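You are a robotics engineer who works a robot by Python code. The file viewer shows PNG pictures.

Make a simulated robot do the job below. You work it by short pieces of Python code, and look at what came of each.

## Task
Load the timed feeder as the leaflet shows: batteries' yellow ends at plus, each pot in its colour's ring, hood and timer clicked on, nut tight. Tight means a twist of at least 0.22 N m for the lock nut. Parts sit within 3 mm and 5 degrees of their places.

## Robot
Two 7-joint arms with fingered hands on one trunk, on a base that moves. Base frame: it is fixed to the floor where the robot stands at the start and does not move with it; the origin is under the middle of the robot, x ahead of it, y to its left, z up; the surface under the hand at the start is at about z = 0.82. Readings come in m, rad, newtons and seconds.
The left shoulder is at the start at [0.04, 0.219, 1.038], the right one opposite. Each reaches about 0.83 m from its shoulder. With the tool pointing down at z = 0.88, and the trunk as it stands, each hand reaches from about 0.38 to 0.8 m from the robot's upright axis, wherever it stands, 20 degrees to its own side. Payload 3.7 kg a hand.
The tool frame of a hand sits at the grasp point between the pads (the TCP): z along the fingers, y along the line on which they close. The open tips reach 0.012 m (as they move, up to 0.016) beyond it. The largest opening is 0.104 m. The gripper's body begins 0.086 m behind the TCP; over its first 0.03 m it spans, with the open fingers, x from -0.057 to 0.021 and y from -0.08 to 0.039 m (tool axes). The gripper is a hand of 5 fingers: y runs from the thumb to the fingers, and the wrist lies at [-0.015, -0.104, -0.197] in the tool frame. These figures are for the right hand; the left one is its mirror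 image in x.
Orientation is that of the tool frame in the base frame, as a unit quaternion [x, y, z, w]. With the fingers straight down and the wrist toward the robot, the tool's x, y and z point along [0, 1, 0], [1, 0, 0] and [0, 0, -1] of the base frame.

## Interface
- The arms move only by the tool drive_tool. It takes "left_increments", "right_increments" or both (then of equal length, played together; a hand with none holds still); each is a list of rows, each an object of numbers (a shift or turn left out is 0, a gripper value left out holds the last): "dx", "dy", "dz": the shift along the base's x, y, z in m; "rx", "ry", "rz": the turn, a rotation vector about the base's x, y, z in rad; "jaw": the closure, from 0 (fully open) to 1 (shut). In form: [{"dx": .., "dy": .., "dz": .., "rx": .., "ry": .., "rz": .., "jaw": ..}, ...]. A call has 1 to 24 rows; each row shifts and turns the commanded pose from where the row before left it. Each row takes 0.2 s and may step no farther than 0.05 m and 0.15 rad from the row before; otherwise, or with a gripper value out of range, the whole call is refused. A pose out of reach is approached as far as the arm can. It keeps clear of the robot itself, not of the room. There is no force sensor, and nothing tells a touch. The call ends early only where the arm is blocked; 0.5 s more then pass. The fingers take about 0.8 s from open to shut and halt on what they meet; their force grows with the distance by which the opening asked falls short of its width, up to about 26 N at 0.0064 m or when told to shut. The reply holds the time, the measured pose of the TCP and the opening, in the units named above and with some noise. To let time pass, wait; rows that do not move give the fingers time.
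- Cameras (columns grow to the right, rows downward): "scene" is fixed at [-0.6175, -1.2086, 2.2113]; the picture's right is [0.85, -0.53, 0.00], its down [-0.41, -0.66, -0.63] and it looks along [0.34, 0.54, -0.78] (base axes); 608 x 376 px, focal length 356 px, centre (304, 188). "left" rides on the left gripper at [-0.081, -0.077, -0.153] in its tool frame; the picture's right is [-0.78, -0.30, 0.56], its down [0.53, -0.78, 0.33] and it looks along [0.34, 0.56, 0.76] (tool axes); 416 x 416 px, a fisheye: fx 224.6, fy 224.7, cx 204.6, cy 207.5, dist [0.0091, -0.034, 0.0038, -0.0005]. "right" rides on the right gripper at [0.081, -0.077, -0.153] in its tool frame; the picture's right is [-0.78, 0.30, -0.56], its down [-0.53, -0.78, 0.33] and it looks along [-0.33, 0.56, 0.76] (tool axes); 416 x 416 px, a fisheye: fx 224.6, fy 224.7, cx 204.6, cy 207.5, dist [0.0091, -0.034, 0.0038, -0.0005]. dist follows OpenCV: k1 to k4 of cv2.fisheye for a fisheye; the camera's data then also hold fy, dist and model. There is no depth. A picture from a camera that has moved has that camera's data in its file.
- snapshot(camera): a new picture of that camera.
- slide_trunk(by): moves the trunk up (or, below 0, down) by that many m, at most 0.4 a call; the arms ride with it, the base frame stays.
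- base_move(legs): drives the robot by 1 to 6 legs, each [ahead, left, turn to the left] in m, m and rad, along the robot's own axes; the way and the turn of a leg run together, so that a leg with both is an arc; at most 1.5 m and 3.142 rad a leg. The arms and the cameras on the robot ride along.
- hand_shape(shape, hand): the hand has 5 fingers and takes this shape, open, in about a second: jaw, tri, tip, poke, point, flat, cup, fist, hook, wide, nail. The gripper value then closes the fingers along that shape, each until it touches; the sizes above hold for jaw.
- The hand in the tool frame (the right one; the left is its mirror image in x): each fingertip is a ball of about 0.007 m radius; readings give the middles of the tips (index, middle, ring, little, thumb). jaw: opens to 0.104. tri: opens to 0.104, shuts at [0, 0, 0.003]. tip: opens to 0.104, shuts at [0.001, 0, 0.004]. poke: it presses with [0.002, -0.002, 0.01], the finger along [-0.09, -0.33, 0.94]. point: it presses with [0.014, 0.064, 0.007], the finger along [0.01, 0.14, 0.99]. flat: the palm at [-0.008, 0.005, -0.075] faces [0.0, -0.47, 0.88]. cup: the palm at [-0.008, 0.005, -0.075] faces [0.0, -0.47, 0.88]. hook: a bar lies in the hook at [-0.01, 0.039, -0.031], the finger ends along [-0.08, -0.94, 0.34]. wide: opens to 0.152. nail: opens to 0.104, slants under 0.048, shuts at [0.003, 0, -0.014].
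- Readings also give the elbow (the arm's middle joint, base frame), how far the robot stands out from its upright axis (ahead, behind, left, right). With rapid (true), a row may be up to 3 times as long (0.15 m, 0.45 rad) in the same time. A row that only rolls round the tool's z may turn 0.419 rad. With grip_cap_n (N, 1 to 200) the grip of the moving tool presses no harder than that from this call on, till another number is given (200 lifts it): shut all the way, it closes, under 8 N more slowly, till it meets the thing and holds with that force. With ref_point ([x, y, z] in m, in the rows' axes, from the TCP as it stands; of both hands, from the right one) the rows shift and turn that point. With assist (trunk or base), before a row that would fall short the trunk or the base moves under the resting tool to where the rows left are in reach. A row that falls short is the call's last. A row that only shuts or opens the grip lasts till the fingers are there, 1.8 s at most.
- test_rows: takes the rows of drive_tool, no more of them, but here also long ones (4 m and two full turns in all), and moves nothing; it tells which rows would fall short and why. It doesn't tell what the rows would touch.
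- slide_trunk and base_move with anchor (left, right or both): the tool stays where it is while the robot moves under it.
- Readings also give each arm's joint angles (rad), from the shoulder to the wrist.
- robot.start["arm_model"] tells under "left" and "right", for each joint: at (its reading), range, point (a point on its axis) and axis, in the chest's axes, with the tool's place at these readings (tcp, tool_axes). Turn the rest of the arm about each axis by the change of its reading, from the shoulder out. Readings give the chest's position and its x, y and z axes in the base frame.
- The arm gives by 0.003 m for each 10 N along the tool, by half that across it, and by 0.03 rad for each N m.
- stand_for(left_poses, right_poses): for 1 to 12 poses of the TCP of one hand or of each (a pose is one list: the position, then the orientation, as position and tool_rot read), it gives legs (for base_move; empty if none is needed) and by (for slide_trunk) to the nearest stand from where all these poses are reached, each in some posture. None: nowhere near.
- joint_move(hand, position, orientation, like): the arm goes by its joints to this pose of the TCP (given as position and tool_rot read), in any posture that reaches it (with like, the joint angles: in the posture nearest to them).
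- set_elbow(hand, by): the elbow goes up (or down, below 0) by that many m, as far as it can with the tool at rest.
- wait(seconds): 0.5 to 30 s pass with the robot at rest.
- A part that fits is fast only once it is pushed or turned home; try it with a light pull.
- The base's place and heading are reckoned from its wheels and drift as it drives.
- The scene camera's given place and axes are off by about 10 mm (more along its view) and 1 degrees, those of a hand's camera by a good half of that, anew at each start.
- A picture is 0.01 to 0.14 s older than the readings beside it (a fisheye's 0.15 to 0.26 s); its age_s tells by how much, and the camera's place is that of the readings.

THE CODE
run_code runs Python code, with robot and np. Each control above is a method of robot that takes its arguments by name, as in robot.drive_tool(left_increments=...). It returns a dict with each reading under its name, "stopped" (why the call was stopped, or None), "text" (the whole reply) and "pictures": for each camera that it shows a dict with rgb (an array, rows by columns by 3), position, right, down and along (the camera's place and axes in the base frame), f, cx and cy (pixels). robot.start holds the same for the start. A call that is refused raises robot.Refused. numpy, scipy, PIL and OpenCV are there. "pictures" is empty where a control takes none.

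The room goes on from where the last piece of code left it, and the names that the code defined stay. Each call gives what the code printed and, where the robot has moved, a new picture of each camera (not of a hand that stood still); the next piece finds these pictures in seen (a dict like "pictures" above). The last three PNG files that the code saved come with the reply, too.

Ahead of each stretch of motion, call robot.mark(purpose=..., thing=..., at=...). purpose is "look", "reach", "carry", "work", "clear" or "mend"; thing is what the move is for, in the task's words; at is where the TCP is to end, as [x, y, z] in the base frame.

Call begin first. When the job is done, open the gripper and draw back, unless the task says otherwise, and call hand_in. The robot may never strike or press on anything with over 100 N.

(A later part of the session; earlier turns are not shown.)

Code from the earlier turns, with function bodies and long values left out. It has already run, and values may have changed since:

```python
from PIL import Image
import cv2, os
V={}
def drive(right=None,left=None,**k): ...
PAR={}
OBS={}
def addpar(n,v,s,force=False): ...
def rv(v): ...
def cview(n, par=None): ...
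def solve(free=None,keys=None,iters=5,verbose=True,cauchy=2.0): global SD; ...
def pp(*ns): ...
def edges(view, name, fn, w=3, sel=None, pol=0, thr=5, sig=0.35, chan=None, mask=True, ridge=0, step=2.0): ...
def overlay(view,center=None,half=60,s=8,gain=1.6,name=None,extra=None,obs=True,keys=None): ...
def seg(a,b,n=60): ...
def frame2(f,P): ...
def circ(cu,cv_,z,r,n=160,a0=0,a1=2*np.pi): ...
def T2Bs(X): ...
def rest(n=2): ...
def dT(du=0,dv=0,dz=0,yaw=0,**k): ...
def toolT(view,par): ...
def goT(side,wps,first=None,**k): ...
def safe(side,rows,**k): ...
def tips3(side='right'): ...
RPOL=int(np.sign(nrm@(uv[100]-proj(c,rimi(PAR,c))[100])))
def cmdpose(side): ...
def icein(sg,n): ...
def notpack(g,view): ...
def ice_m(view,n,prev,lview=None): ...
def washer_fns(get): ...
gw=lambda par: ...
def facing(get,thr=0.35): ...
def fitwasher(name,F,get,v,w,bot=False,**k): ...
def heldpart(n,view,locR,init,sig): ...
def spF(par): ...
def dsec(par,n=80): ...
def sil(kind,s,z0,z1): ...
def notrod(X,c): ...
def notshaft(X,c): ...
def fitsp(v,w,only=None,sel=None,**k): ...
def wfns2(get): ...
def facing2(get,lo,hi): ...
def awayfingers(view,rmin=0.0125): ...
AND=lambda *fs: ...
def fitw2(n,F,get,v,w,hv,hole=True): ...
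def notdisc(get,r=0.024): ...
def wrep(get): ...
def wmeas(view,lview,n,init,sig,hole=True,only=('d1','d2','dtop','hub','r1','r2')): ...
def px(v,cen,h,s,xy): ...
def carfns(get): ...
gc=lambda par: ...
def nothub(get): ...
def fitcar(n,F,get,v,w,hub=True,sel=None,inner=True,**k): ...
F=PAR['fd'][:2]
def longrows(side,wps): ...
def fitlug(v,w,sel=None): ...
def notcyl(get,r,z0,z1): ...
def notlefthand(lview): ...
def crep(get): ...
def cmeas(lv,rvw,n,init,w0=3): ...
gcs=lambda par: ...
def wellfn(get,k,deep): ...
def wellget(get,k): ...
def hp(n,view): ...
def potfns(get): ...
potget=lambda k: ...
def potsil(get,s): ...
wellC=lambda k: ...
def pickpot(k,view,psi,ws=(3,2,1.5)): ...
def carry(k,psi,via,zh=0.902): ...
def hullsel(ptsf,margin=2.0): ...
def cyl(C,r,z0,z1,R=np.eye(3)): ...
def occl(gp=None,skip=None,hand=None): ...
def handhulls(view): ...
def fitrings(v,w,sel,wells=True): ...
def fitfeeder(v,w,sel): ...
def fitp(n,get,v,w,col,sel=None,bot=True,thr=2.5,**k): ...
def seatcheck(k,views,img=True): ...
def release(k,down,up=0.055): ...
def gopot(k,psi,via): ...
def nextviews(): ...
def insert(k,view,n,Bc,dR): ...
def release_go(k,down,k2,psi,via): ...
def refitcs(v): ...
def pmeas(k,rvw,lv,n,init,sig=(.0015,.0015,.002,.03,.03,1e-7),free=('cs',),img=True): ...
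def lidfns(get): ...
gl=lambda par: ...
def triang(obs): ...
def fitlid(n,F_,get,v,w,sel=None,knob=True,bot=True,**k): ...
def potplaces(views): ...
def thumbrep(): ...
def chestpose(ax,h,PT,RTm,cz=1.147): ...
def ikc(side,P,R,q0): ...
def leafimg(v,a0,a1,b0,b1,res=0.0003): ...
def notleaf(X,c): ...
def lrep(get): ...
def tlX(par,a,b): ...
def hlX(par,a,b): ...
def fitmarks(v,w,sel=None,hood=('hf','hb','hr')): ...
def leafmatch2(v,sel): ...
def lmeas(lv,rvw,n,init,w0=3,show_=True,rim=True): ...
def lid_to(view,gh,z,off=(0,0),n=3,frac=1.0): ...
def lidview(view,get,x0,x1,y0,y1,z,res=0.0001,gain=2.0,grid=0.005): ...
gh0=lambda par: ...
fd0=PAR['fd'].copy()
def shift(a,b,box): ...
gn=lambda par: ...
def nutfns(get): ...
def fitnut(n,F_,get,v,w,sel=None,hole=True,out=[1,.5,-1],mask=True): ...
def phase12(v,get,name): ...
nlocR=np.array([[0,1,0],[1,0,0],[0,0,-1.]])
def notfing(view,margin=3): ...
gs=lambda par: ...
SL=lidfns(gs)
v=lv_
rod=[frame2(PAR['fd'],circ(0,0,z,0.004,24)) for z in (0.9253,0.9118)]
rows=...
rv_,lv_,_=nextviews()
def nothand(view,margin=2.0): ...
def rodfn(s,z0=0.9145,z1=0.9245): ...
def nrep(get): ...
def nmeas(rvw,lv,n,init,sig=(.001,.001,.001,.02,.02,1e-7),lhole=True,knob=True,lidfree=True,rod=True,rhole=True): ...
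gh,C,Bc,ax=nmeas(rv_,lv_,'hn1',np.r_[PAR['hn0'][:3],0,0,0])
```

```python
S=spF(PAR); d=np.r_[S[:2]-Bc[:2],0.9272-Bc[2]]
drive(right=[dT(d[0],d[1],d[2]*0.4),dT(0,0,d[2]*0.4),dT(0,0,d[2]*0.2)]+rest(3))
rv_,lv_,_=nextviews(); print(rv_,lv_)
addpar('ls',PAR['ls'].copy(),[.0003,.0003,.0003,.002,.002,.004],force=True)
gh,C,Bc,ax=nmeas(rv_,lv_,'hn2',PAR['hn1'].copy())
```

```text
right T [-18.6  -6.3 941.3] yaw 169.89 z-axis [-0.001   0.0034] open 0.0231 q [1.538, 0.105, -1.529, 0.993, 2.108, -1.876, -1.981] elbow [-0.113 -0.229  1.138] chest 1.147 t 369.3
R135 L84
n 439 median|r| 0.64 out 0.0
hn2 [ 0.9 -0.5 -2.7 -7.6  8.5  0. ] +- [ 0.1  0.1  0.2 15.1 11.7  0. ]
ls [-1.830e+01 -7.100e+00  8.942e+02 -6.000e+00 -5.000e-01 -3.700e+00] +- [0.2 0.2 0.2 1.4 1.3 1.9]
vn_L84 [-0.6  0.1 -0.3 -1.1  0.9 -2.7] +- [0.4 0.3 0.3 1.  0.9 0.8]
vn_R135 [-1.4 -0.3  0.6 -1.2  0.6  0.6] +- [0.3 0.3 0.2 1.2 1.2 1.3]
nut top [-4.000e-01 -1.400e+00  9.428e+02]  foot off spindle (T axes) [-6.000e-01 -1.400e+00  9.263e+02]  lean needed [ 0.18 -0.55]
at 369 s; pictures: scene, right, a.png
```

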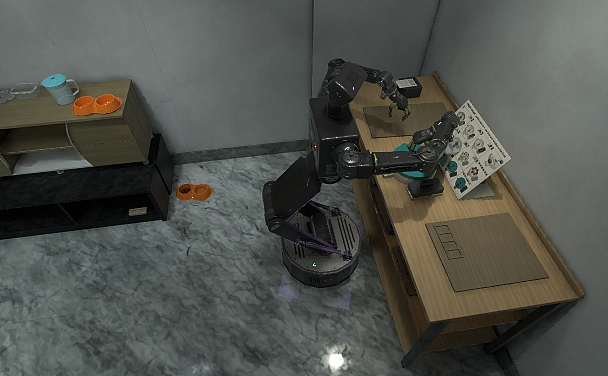

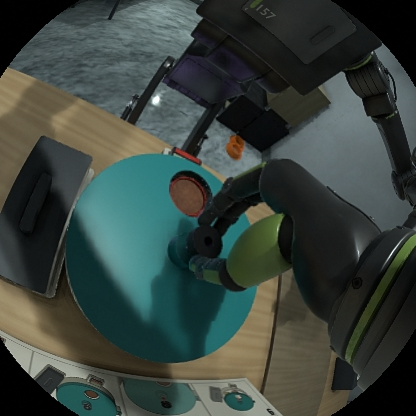

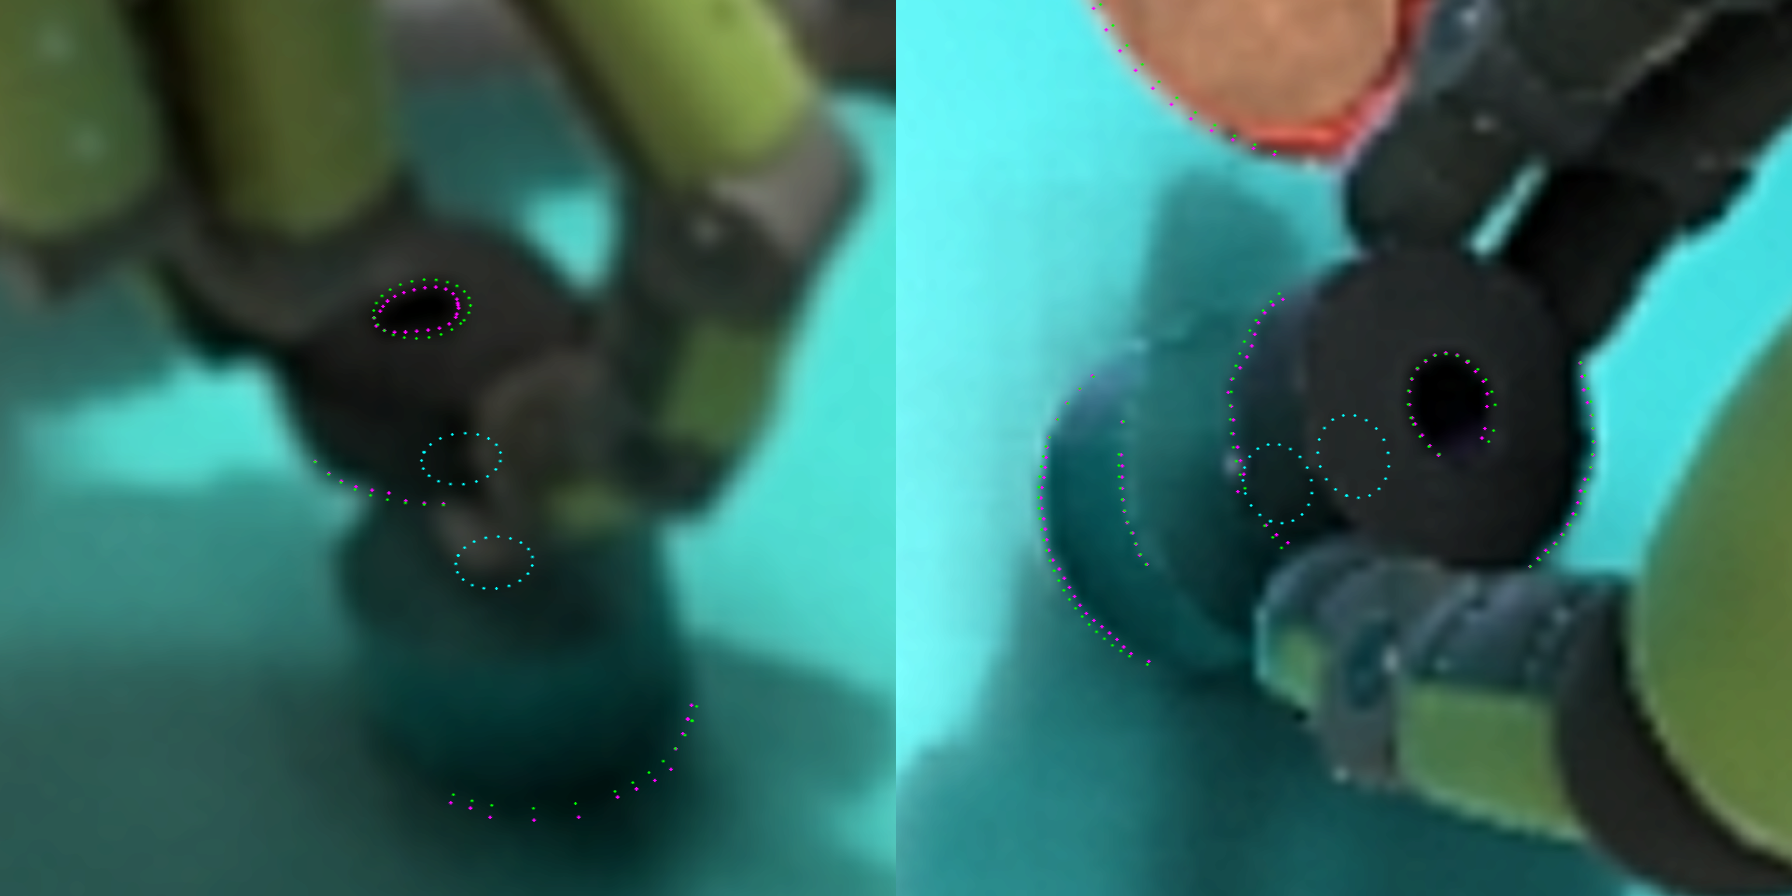

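```python
def ecc(a,b,box,mode=cv2.MOTION_TRANSLATION):
    x0,y0,x1,y1=box; A=V[a]['rgb'].mean(2).astype(np.float32)[y0:y1,x0:x1]; B=V[b]['rgb'].mean(2).astype(np.float32)[y0:y1,x0:x1]
    M=np.eye(2,3,dtype=np.float32); cc,M=cv2.findTransformECC(A,B,M,mode,(3,80,1e-6),None,3); return M[:,2].round(2),round(cc,3)
print('nut in hand',ecc('R134','R135',(200,233,216,250)),'left cam',ecc('L82','L83',(90,70,190,140)),ecc('L83','L84',(90,70,190,140)))
def held(n,view): return lambda par:(lambda P,R:(P+R@par[n][:3],R@rv(par[n][3:])@nlocR))(*toolT(view,par))
def nobs(n,rvw,lv,w,lhole=True,rhole=True):
    gh=held(n,rvw); HN=nutfns(gh); nh=nothand(rvw); nn=notcyl(gh,0.017,0,-0.012); nf=notfing(rvw)
    fitlid('ls',SL,gs,rvw,w,bot=False,sel=nn); fitlid('ls',SL,gs,lv,w,sel=AND(nh,nn),knob=False)
    for v in (lv,rvw): OBS.pop((v,'lshole'),None); OBS.pop((v,'lskb'),None); OBS.pop((v,'lstopn'),None)
    leafmatch2(lv,AND(notcyl(gs,0.117,0,-0.06),nh)); fitmarks(lv,max(w,1.5),sel=AND(nh,notcyl(gs,0.117,0,-0.0225)),hood=())
    edges(rvw,n+'top',HN['top'],w=w,thr=5,step=1,chan=[-.5,1,.5],pol=RPOL,sel=AND(facing2(gh,-2,-0.1),nf),mask=False)
    edges(rvw,n+'bot',HN['bot'],w=w,thr=6,step=1,chan=[-.5,1,.5],pol=RPOL,sel=AND(facing2(gh,0.3,2),nf),mask=False)
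    if rhole: edges(rvw,n+'hole',HN['hole'],w=w,thr=4,step=0.7,chan=[0,.5,.5],pol=RPOL,mask=False)
    if lhole: edges(lv,n+'hole',lambda par,c:gh(par)[0]+circ(0,0,0,par['nlh'][0],50)@gh(par)[1].T,w=w,thr=2,step=0.5,chan=[.3,.4,.3],pol=RPOL,mask=False)
    return gh
addpar('nlh',[0.004],[0.001],force=True)
addpar('hn',[0.0004,-0.0003,-0.002,0,0,0],[.001,.001,.001,.02,.02,1e-7],force=True)
addpar('ls',np.r_[F,0.8941,0,0,0],[.0006,.0006,.0004,.0005,.0005,.006],force=True)
OBS.clear()
for w in (2.5,2,1.5,1.2):
    g1=nobs('hn','R134','L83',w); g2=nobs('hn','R135','L84',w)
    fitlid('ls',SL,gs,'L82',w,knob=True); OBS.pop(('L82','lshole'),None); leafmatch2('L82',notcyl(gs,0.117,0,-0.06))
    for s in (1,-1):
        edges('L82','rod%d'%s,rodfn(s,0.916,0.923),w=1.5,thr=4,step=0.7,chan=[-1,1,0]); edges('L83','rod%d'%s,rodfn(s,0.916,0.922),w=1.5,thr=4,step=0.7,chan=[-1,1,0])
    solve(free=lambda m:m in('hn','nlh','ls','spo','vn_L82','vn_L83','vn_L84','vn_R134','vn_R135'),verbose=(w==1.2))
pp('hn','nlh','ls','spo','vn_L82','vn_L83','vn_L84','vn_R134','vn_R135'); nrep(g1); C,Bc,ax=nrep(g2)
S=spF(PAR); ex=[circ(S[0],S[1],z,0.0039,20) for z in (0.9253,0.9118)]
Image.fromarray(np.hstack([overlay('L83',np.r_[F,0.925],32,14,1.8,extra=ex),overlay('R134',np.r_[F,0.925],32,14,2.0,extra=ex)[:896,:896]])).save('a.png')
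```

```text
nut in hand (array([0.03, 0.21], dtype=float32), 0.987) left cam (array([ 0.59, -1.06], dtype=float32), 0.969) (array([0.02, 0.1 ], dtype=float32), 0.995)
n 901 median|r| 0.43 out 0.002
hn [ 0.3  0.2 -1.6  8.4  5.9  0. ] +- [ 0.1  0.1  0.2 13.1  9.3  0. ]
nlh [3.7] +- [0.1]
ls [-1.850e+01 -7.100e+00  8.945e+02 -5.000e-01 -3.000e-01 -9.900e+00] +- [0.1 0.1 0.2 0.5 0.5 1.5]
spo [-0.1  0.1  0. ] +- [ 0.5  0.9 20. ]
vn_L82 [-0.8 -0.8  0.5 -1.2 -2.5 -2.5] +- [0.4 0.2 0.3 0.8 0.8 0.7]
vn_L83 [-0.5  0.  -0.3 -1.7  0.6 -2.7] +- [0.4 0.3 0.2 0.9 0.9 0.8]
vn_L84 [-0.2  0.1 -0.3 -1.2  0.1 -2.8] +- [0.4 0.3 0.2 1.  0.9 0.8]
vn_R134 [-1.2 -0.   0.4 -1.   1.4  1. ] +- [0.3 0.3 0.2 1.1 1.2 1.2]
vn_R135 [-0.9 -0.2 -0.5 -1.1  0.3  1.6] +- [0.3 0.3 0.2 1.2 1.2 1.3]
nut top [  1.4   1.2 953.7]  foot off spindle (T axes) [  1.6   1.1 937.2]  lean needed [0.32 0.61]
nut top [-4.000e-01 -6.000e-01  9.427e+02]  foot off spindle (T axes) [-3.000e-01 -7.000e-01  9.262e+02]  lean needed [0.24 0.36]
at 369 s; pictures: a.png
```

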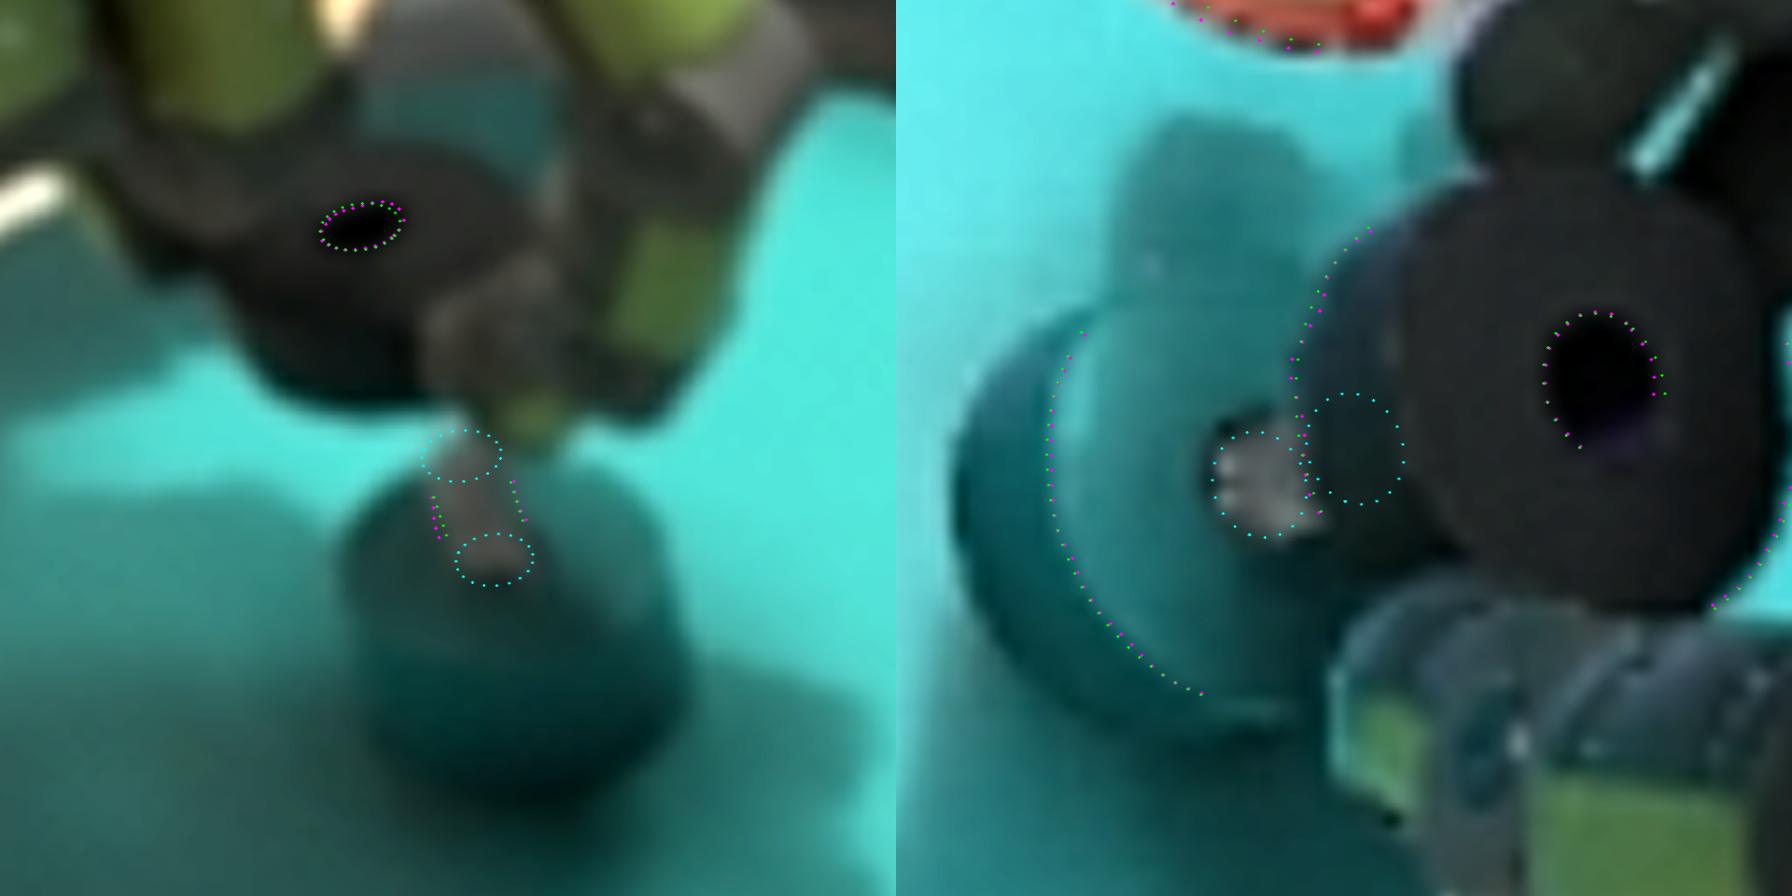

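```python
drive(right=[dT(0.0004,0.0008,-0.0005),dT(0,0,-0.0015),dT(0,0,-0.0015),dT(0,0,-0.0015)]+rest(3)); print(tips3())
rv_,lv_,_=nextviews(); print(rv_,lv_)
addpar('ls',PAR['ls'].copy(),[.0001,.0001,.0001,.0005,.0005,.002],force=True)
def nmeas2(n,rvw,lv,init,lhole=True,rhole=True,sig=(.001,.001,.001,.02,.02,1e-7),free=()):
    OBS.clear(); addpar(n,init,sig,force=True); cview(rvw); cview(lv)
    for w in (3,2.5,2,1.5,1.2):
        g=nobs(n,rvw,lv,w,lhole=lhole and w<3,rhole=rhole); solve(free=lambda m:m in(n,'vn_'+lv,'vn_'+rvw)+tuple(free),verbose=(w==1.2))
    pp(n,'vn_'+lv,'vn_'+rvw,*free); out=nrep(g)
    P,R=toolT(rvw,PAR); Pc,Rc=cmdpose('right'); S=spF(PAR)
    print('tool (vision)',((P-[S[0],S[1],0])*1000).round(1),'yaw %.2f'%np.degrees(np.arctan2(R[1,1],R[0,1])),R[:2,2].round(4),'| cmd',((Pc-[S[0],S[1],0])*1000).round(1),'yaw %.2f'%np.degrees(np.arctan2(Rc[1,1],Rc[0,1])))
    ex=[circ(S[0],S[1],z,0.0039,20) for z in (0.9253,)]
    Image.fromarray(np.hstack([overlay(lv,np.r_[F,0.925],32,14,1.8,extra=ex),overlay(rvw,np.r_[F,0.925],45,10,2.2,extra=ex)[:896,:896]])).save('a.png')
    return (g,)+out
gh,C,Bc,ax=nmeas2('hn3',rv_,lv_,PAR['hn'].copy()); print(ecc('R135',rv_,(200,233,216,250)))
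```

```text
right T [-18.7  -8.  937.3] yaw 169.91 z-axis [-0.0013  0.0021] open 0.0231 q [1.531, 0.103, -1.531, 0.988, 2.101, -1.871, -1.986] elbow [-0.116 -0.226  1.135] chest 1.147 t 370.8
[[9.0, 19.0, 3.9], [-9.1, 18.8, 4.2], [-0.4, -21.3, 3.4]]
R136 L85
n 301 median|r| 0.38 out 0.0
hn3 [ 0.5 -0.2 -1.9 13.1  7.   0. ] +- [ 0.1  0.1  0.2 15.2 11.8  0. ]
vn_L85 [-0.1  0.1 -0.3 -1.3 -0.1 -2.9] +- [0.4 0.3 0.2 1.  0.9 0.8]
vn_R136 [ 0.7  0.9  1.3 -2.2  1.1  1.2] +- [0.3 0.3 0.2 1.2 1.2 1.2]
nut top [-3.000e-01  1.000e-01  9.383e+02]  foot off spindle (T axes) [-1.000e-01  0.000e+00  9.218e+02]  lean needed [0.37 0.65]
tool (vision) [-4.000e-01  6.000e-01  9.364e+02] yaw 169.75 [-0.0004  0.0027] | cmd [-8.000e-01 -3.000e-01  9.382e+02] yaw 169.41
(array([0.08, 0.14], dtype=float32), 0.993)
at 371 s; pictures: scene, right, a.png
```

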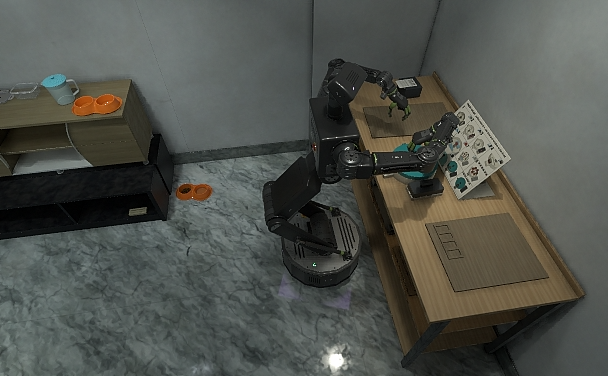

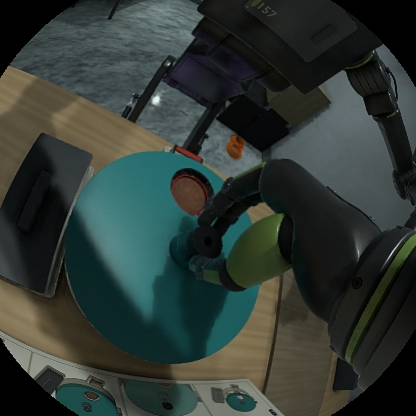

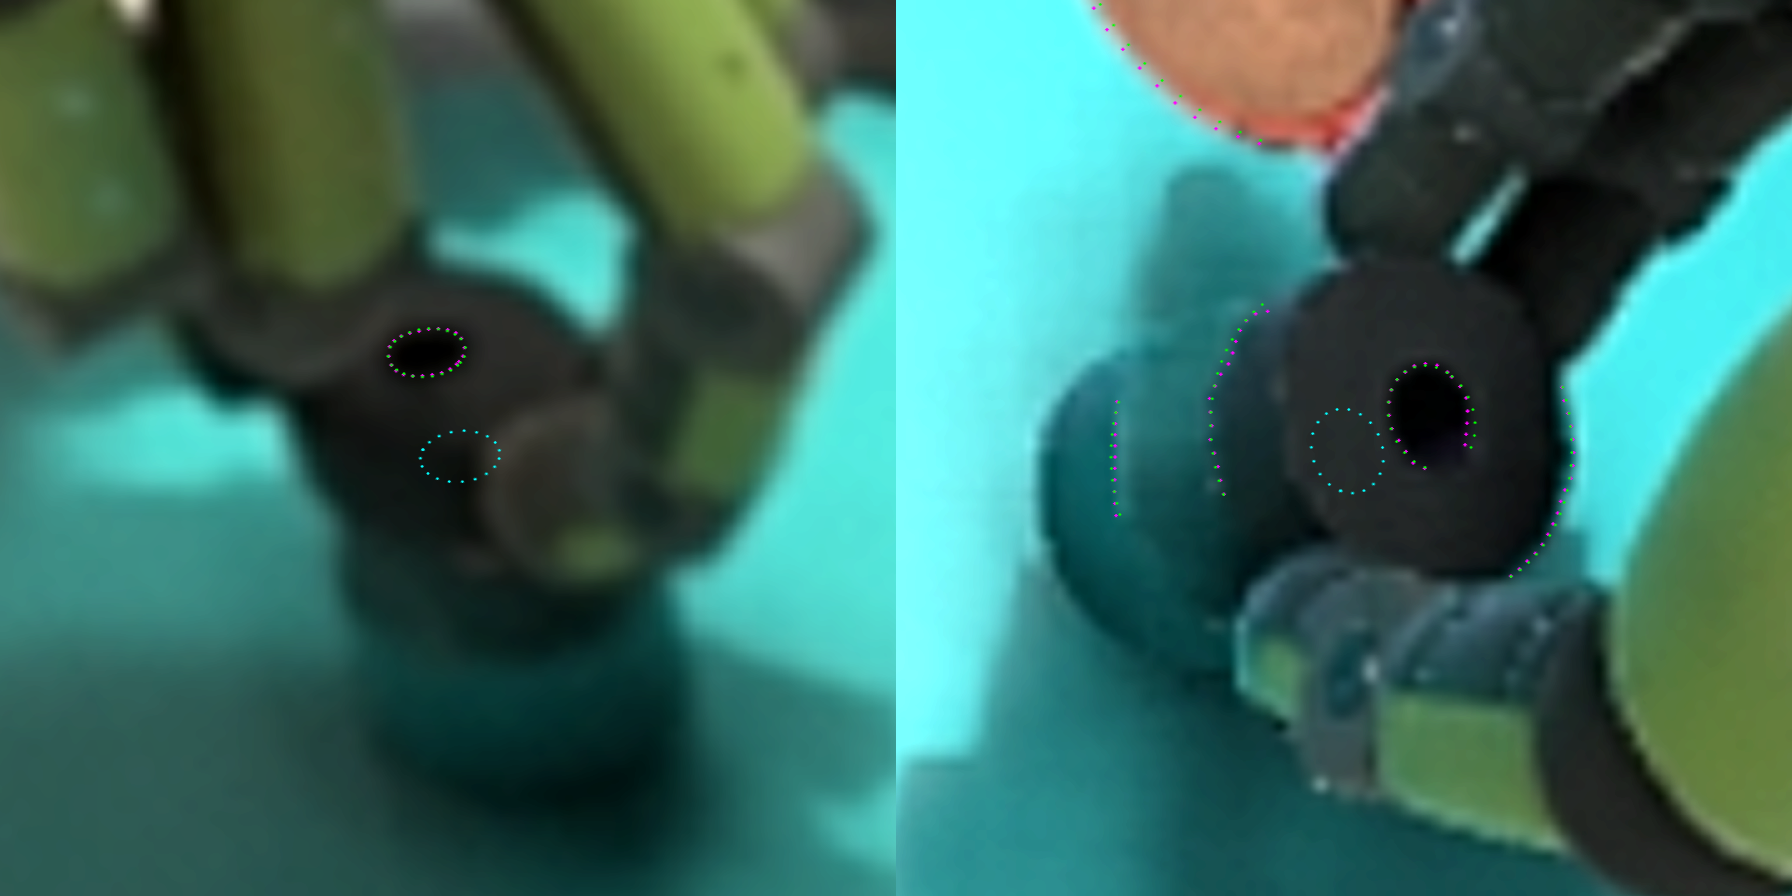

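```python
drive(right=[dT(0,0,-0.0015),dT(0,0,-0.0015),dT(0,0,-0.0015)]+rest(3)); print(tips3())
rv_,lv_,_=nextviews(); print(rv_,lv_)
gh,C,Bc,ax=nmeas2('hn4',rv_,lv_,PAR['hn3'].copy()); print(ecc('R136',rv_,(200,233,216,250)))
```

```text
right T [-19.4  -5.9 932.6] yaw 169.82 z-axis [-0.0024  0.0015] open 0.0242 q [1.522, 0.106, -1.532, 0.993, 2.094, -1.866, -1.99] elbow [-0.114 -0.229  1.132] chest 1.145 t 372.5
[[9.0, 19.0, 3.9], [-9.1, 18.8, 4.2], [-0.4, -21.3, 3.4]]
R137 L86
n 293 median|r| 0.38 out 0.0
hn4 [ 0.4 -0.4 -2.1 14.8 24.3  0. ] +- [ 0.1  0.2  0.2 15.9 11.9  0. ]
vn_L86 [-0.1  0.1 -0.3 -1.5  0.1 -2.8] +- [0.4 0.3 0.2 1.  0.9 0.8]
vn_R137 [-1.1  0.6  0.2 -2.3 -1.2 -0.1] +- [0.3 0.3 0.2 1.2 1.2 1.2]
nut top [-1.000e-01 -1.000e-01  9.335e+02]  foot off spindle (T axes) [ 1.00e-01 -5.00e-01  9.17e+02]  lean needed [1.48 0.59]
tool (vision) [-4.000e-01  4.000e-01  9.314e+02] yaw 169.77 [-0.0001  0.0007] | cmd [-8.000e-01 -3.000e-01  9.336e+02] yaw 169.41
(array([-0.17, -0.28], dtype=float32), 0.923)
at 372 s; pictures: scene, right, a.png
```

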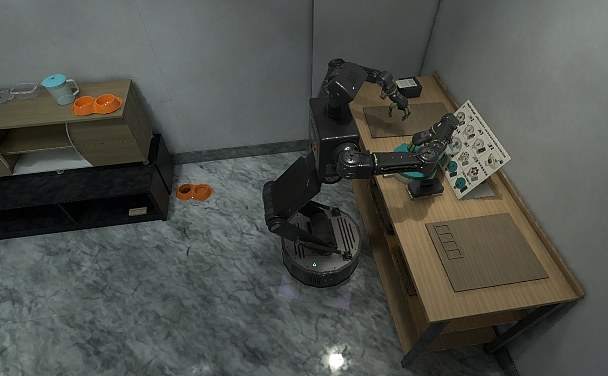

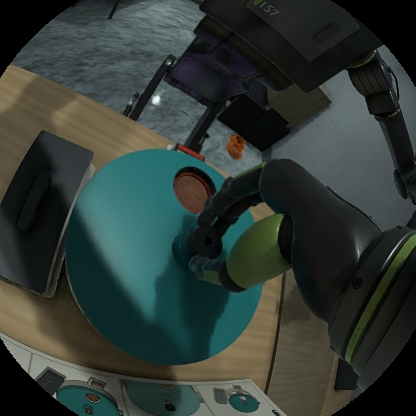

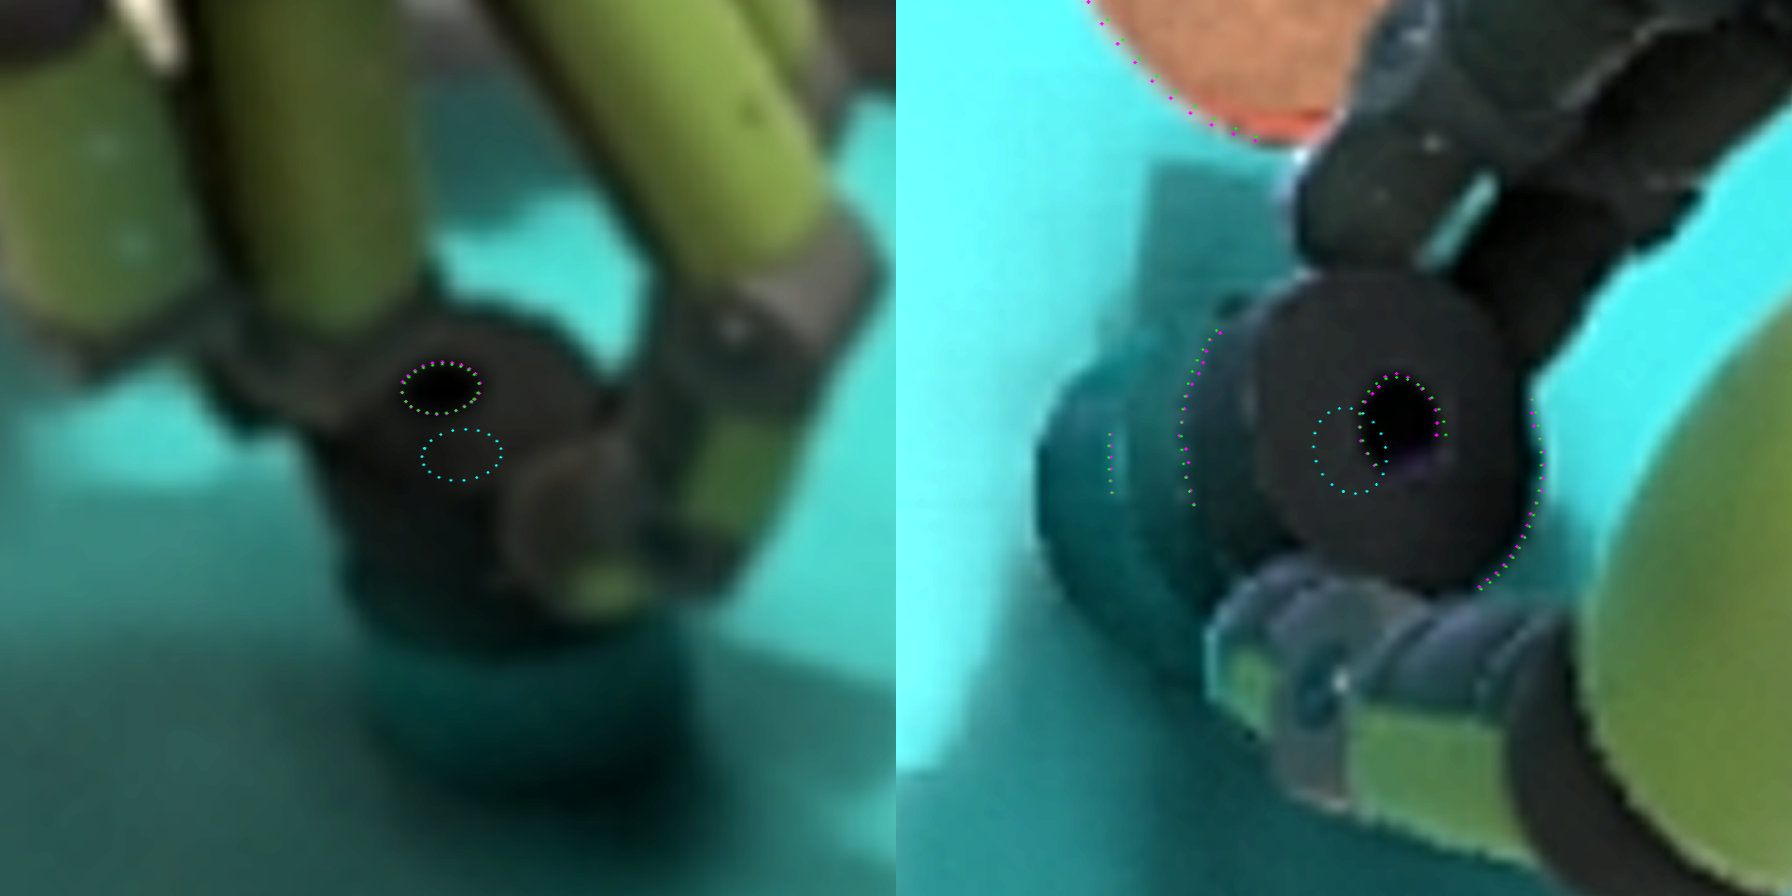

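```python
drive(right=[dT(0,0,-0.0012),dT(0,0,-0.0012),dT(0,0,-0.0011)]+rest(3)); print(tips3())
rv_,lv_,_=nextviews(); print(rv_,lv_)
gh,C,Bc,ax=nmeas2('hn5',rv_,lv_,PAR['hn4'].copy()); print(ecc('R137',rv_,(200,233,216,250)))
```

```text
right T [-18.4  -7.3 929.7] yaw 169.95 z-axis [-0.0008  0.0001] open 0.0253 q [1.524, 0.099, -1.557, 0.979, 2.107, -1.855, -2.005] elbow [-0.116 -0.225  1.135] chest 1.1496 t 374.0
[[9.0, 19.0, 3.9], [-9.1, 18.8, 4.2], [0.5, -18.5, 2.6]]
R138 L87
n 297 median|r| 0.4 out 0.0
hn5 [ 0.4  0.  -3.  11.6 22.3  0. ] +- [ 0.1  0.2  0.2 16.5 12.5  0. ]
vn_L87 [-0.2  0.  -0.3 -1.5  0.  -2.7] +- [0.4 0.3 0.2 1.  0.9 0.8]
vn_R138 [ 0.3  0.  -0.5 -1.7  2.1  1.5] +- [0.3 0.3 0.2 1.2 1.2 1.2]
nut top [-1.000e-01 -3.000e-01  9.333e+02]  foot off spindle (T axes) [ 0.000e+00 -7.000e-01  9.168e+02]  lean needed [1.29 0.38]
tool (vision) [  0.    0.  930.3] yaw 169.80 [-0.0009  0.0015] | cmd [-3.000e-01  0.000e+00  9.299e+02] yaw 170.78
(array([ 1.41, -0.92], dtype=float32), 0.89)
at 374 s; pictures: scene, a.png
```

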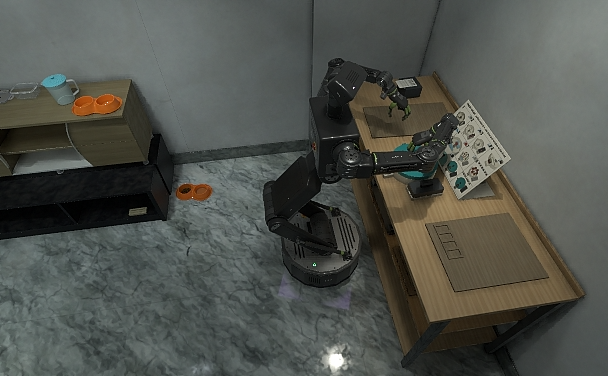

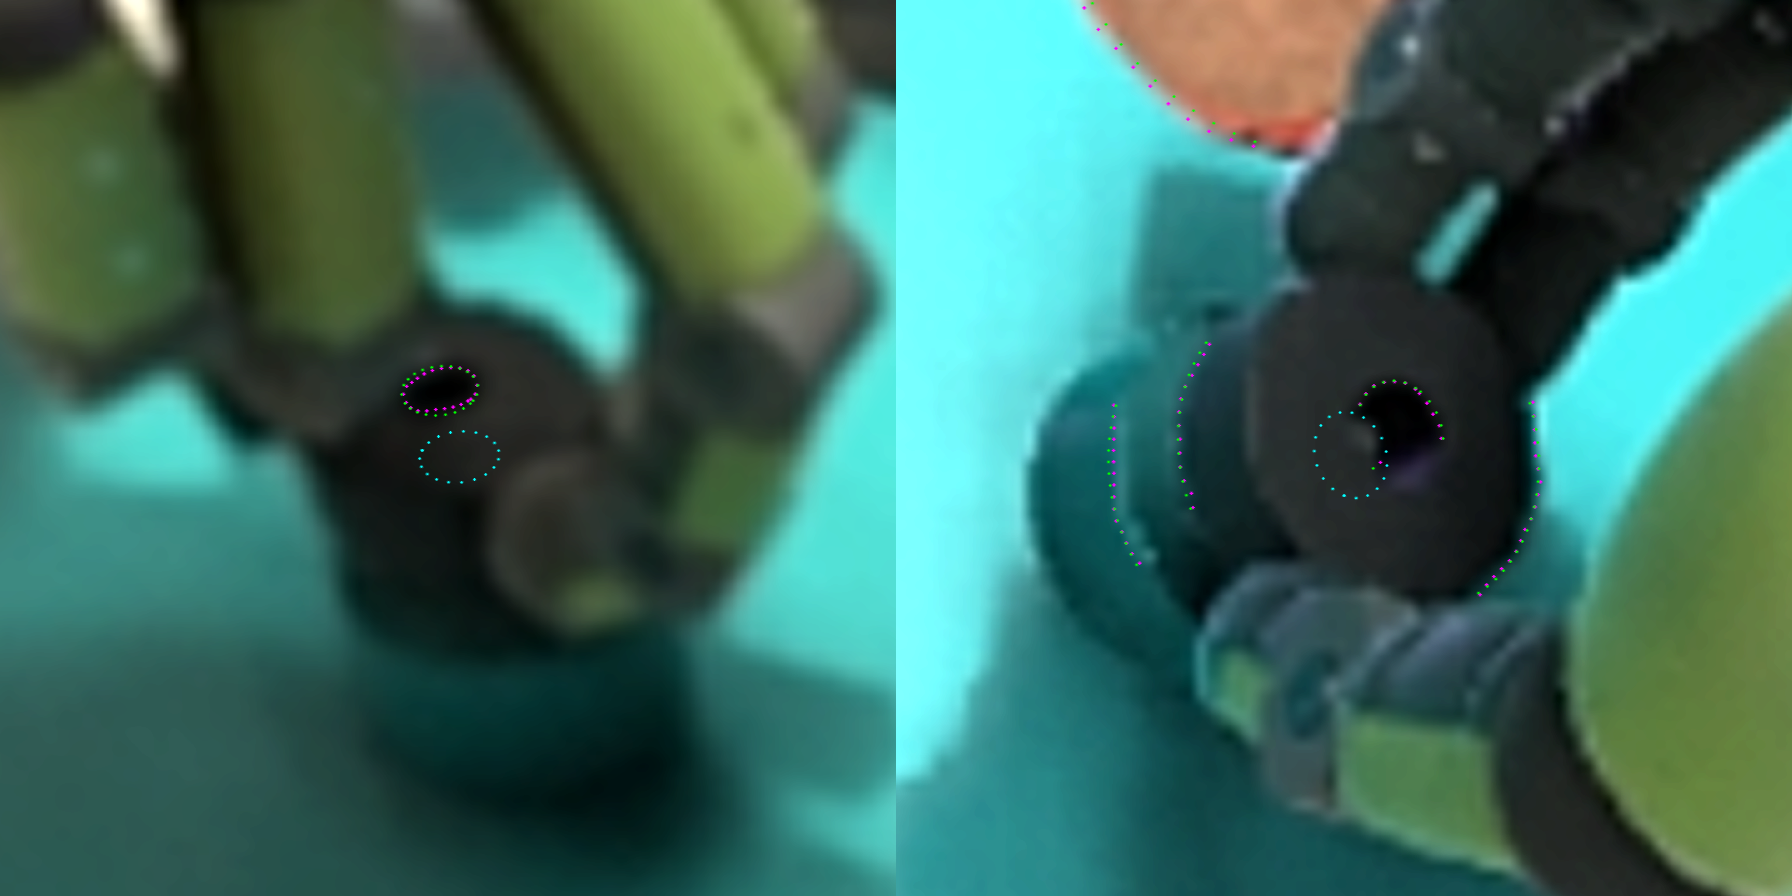

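```python
robot.mark(purpose='work',thing='lock nut',at=[float(x) for x in T2Bs([F[0],F[1],0.927])])
def turn(deg,dz=0.0,wmax=0.145):
    n=int(np.ceil(abs(np.radians(deg))/wmax+0.9)); w=np.ones(n)
    if n>=3: w[0]=w[-1]=0.55
    w/=w.sum(); return [dT(0,0,dz*k,yaw=deg*k) for k in w]
rows=turn(-90,-0.0002)
safe('right',rows+rest(3)); print(tips3())
rv_,lv_,_=nextviews(); print(rv_,lv_)
gh,C,Bc,ax=nmeas2('hn6',rv_,lv_,PAR['hn5'].copy()*[1,1,1,0,0,0],rhole=False)
print('tab/lug',ecc('L87',lv_,(272,160,308,200)),'leaflet',ecc('L87',lv_,(90,70,190,140)))
```

```text
right T [-18.2  -7.3 931.9] yaw 80.24 z-axis [ 0.0011 -0.0006] open 0.0247 q [1.63, 0.586, -1.696, 1.754, 1.791, -0.846, -0.316] elbow [-0.158 -0.373  1.157] chest 1.1434 t 377.2
[[8.2, 18.2, 3.8], [-9.1, 18.8, 4.2], [0.1, -20.5, 2.9]]
R139 L88
n 332 median|r| 0.52 out 0.0
hn6 [-0.1 -0.5 -2.6 10.9  8.4  0. ] +- [ 0.2  0.2  0.3 18.2 14.8  0. ]
vn_L88 [-0.1 -0.2 -0.4 -1.8 -0.1 -2.6] +- [0.4 0.3 0.2 0.9 0.8 0.7]
vn_R139 [-0.8 -0.4  1.5 -1.3  0.6 -1.4] +- [0.3 0.2 0.2 1.  1.2 1.3]
nut top [-2.000e-01 -3.000e-01  9.331e+02]  foot off spindle (T axes) [-3.000e-01 -5.000e-01  9.166e+02]  lean needed [ 0.65 -0.44]
tool (vision) [-2.000e-01  2.000e-01  9.305e+02] yaw 80.25 [ 0.0025 -0.0021] | cmd [-6.0e-01  1.0e-01  9.3e+02] yaw 79.75
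tab/lug (array([-0.13,  0.15], dtype=float32), 0.988) leaflet (array([-0.21,  0.11], dtype=float32), 0.972)
at 377 s; pictures: scene, right, a.png
```

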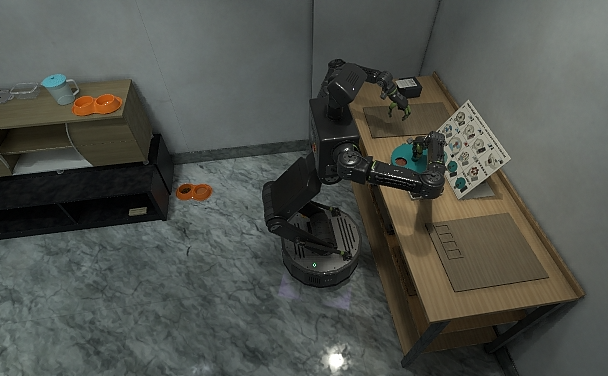

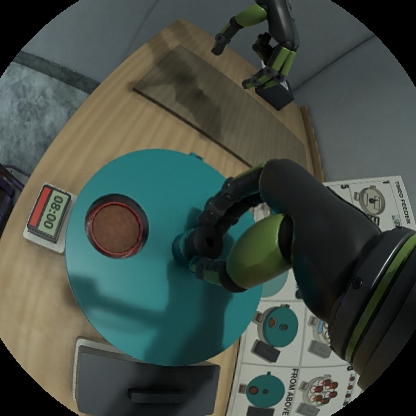

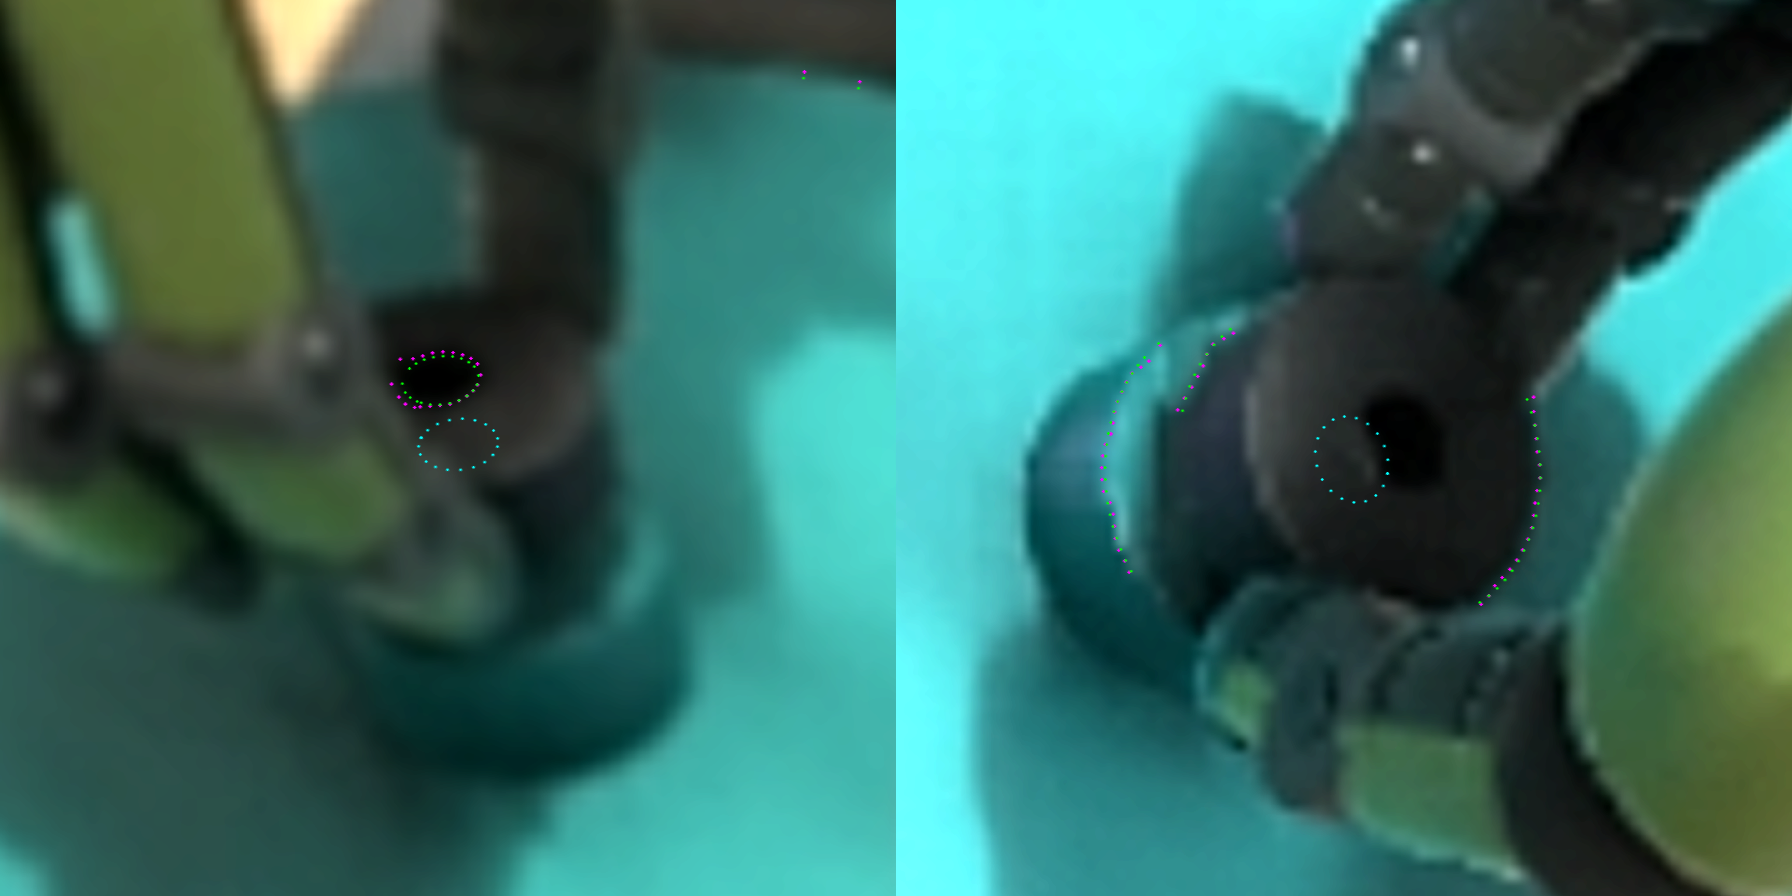

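```python
rows=turn(-150,-0.0004)
print(len(rows)); safe('right',rows+rest(3)); print(tips3())
rv_,lv_,_=nextviews(); print(rv_,lv_)
gh,C,Bc,ax=nmeas2('hn7',rv_,lv_,PAR['hn6'].copy()*[1,1,1,0,0,0],rhole=False)
print('tab/lug',ecc('L87',lv_,(272,160,308,200)),'leaflet',ecc('L87',lv_,(90,70,190,140)))
```

```text
19
right T [-19.4  -6.3 931.3] yaw -70.15 z-axis [-0.0064 -0.0066] open 0.0245 q [1.803, -0.016, -1.899, 1.511, 1.55, -1.848, 2.676] elbow [-0.123 -0.191  1.212] chest 1.1458 t 381.7
[[9.0, 18.8, 4.0], [-8.0, 19.1, 4.1], [-0.3, -19.4, 2.5]]
R140 L89
n 199 median|r| 0.31 out 0.0
hn7 [ 1.  -0.  -2.3 -2.4  4.2  0. ] +- [ 0.5  0.5  0.7 19.2 18.3  0. ]
vn_L89 [-0.2 -0.  -0.3 -2.   0.1 -2.4] +- [0.4 0.3 0.2 1.  0.9 0.8]
vn_R140 [-0.2 -0.8  1.7  1.3 -1.4  0.1] +- [0.3 0.4 0.3 1.3 1.3 1.3]
nut top [ 4.000e-01 -4.000e-01  9.324e+02]  foot off spindle (T axes) [ 4.000e-01 -5.000e-01  9.159e+02]  lean needed [ 0.42 -0.  ]
tool (vision) [-5.000e-01 -8.000e-01  9.301e+02] yaw -70.08 [-0.0048 -0.0065] | cmd [-6.0e-01  0.0e+00  9.3e+02] yaw -70.49
tab/lug (array([-1.86,  2.56], dtype=float32), 0.707) leaflet (array([-0.07, -0.03], dtype=float32), 0.981)
at 382 s; pictures: scene, right, a.png
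```

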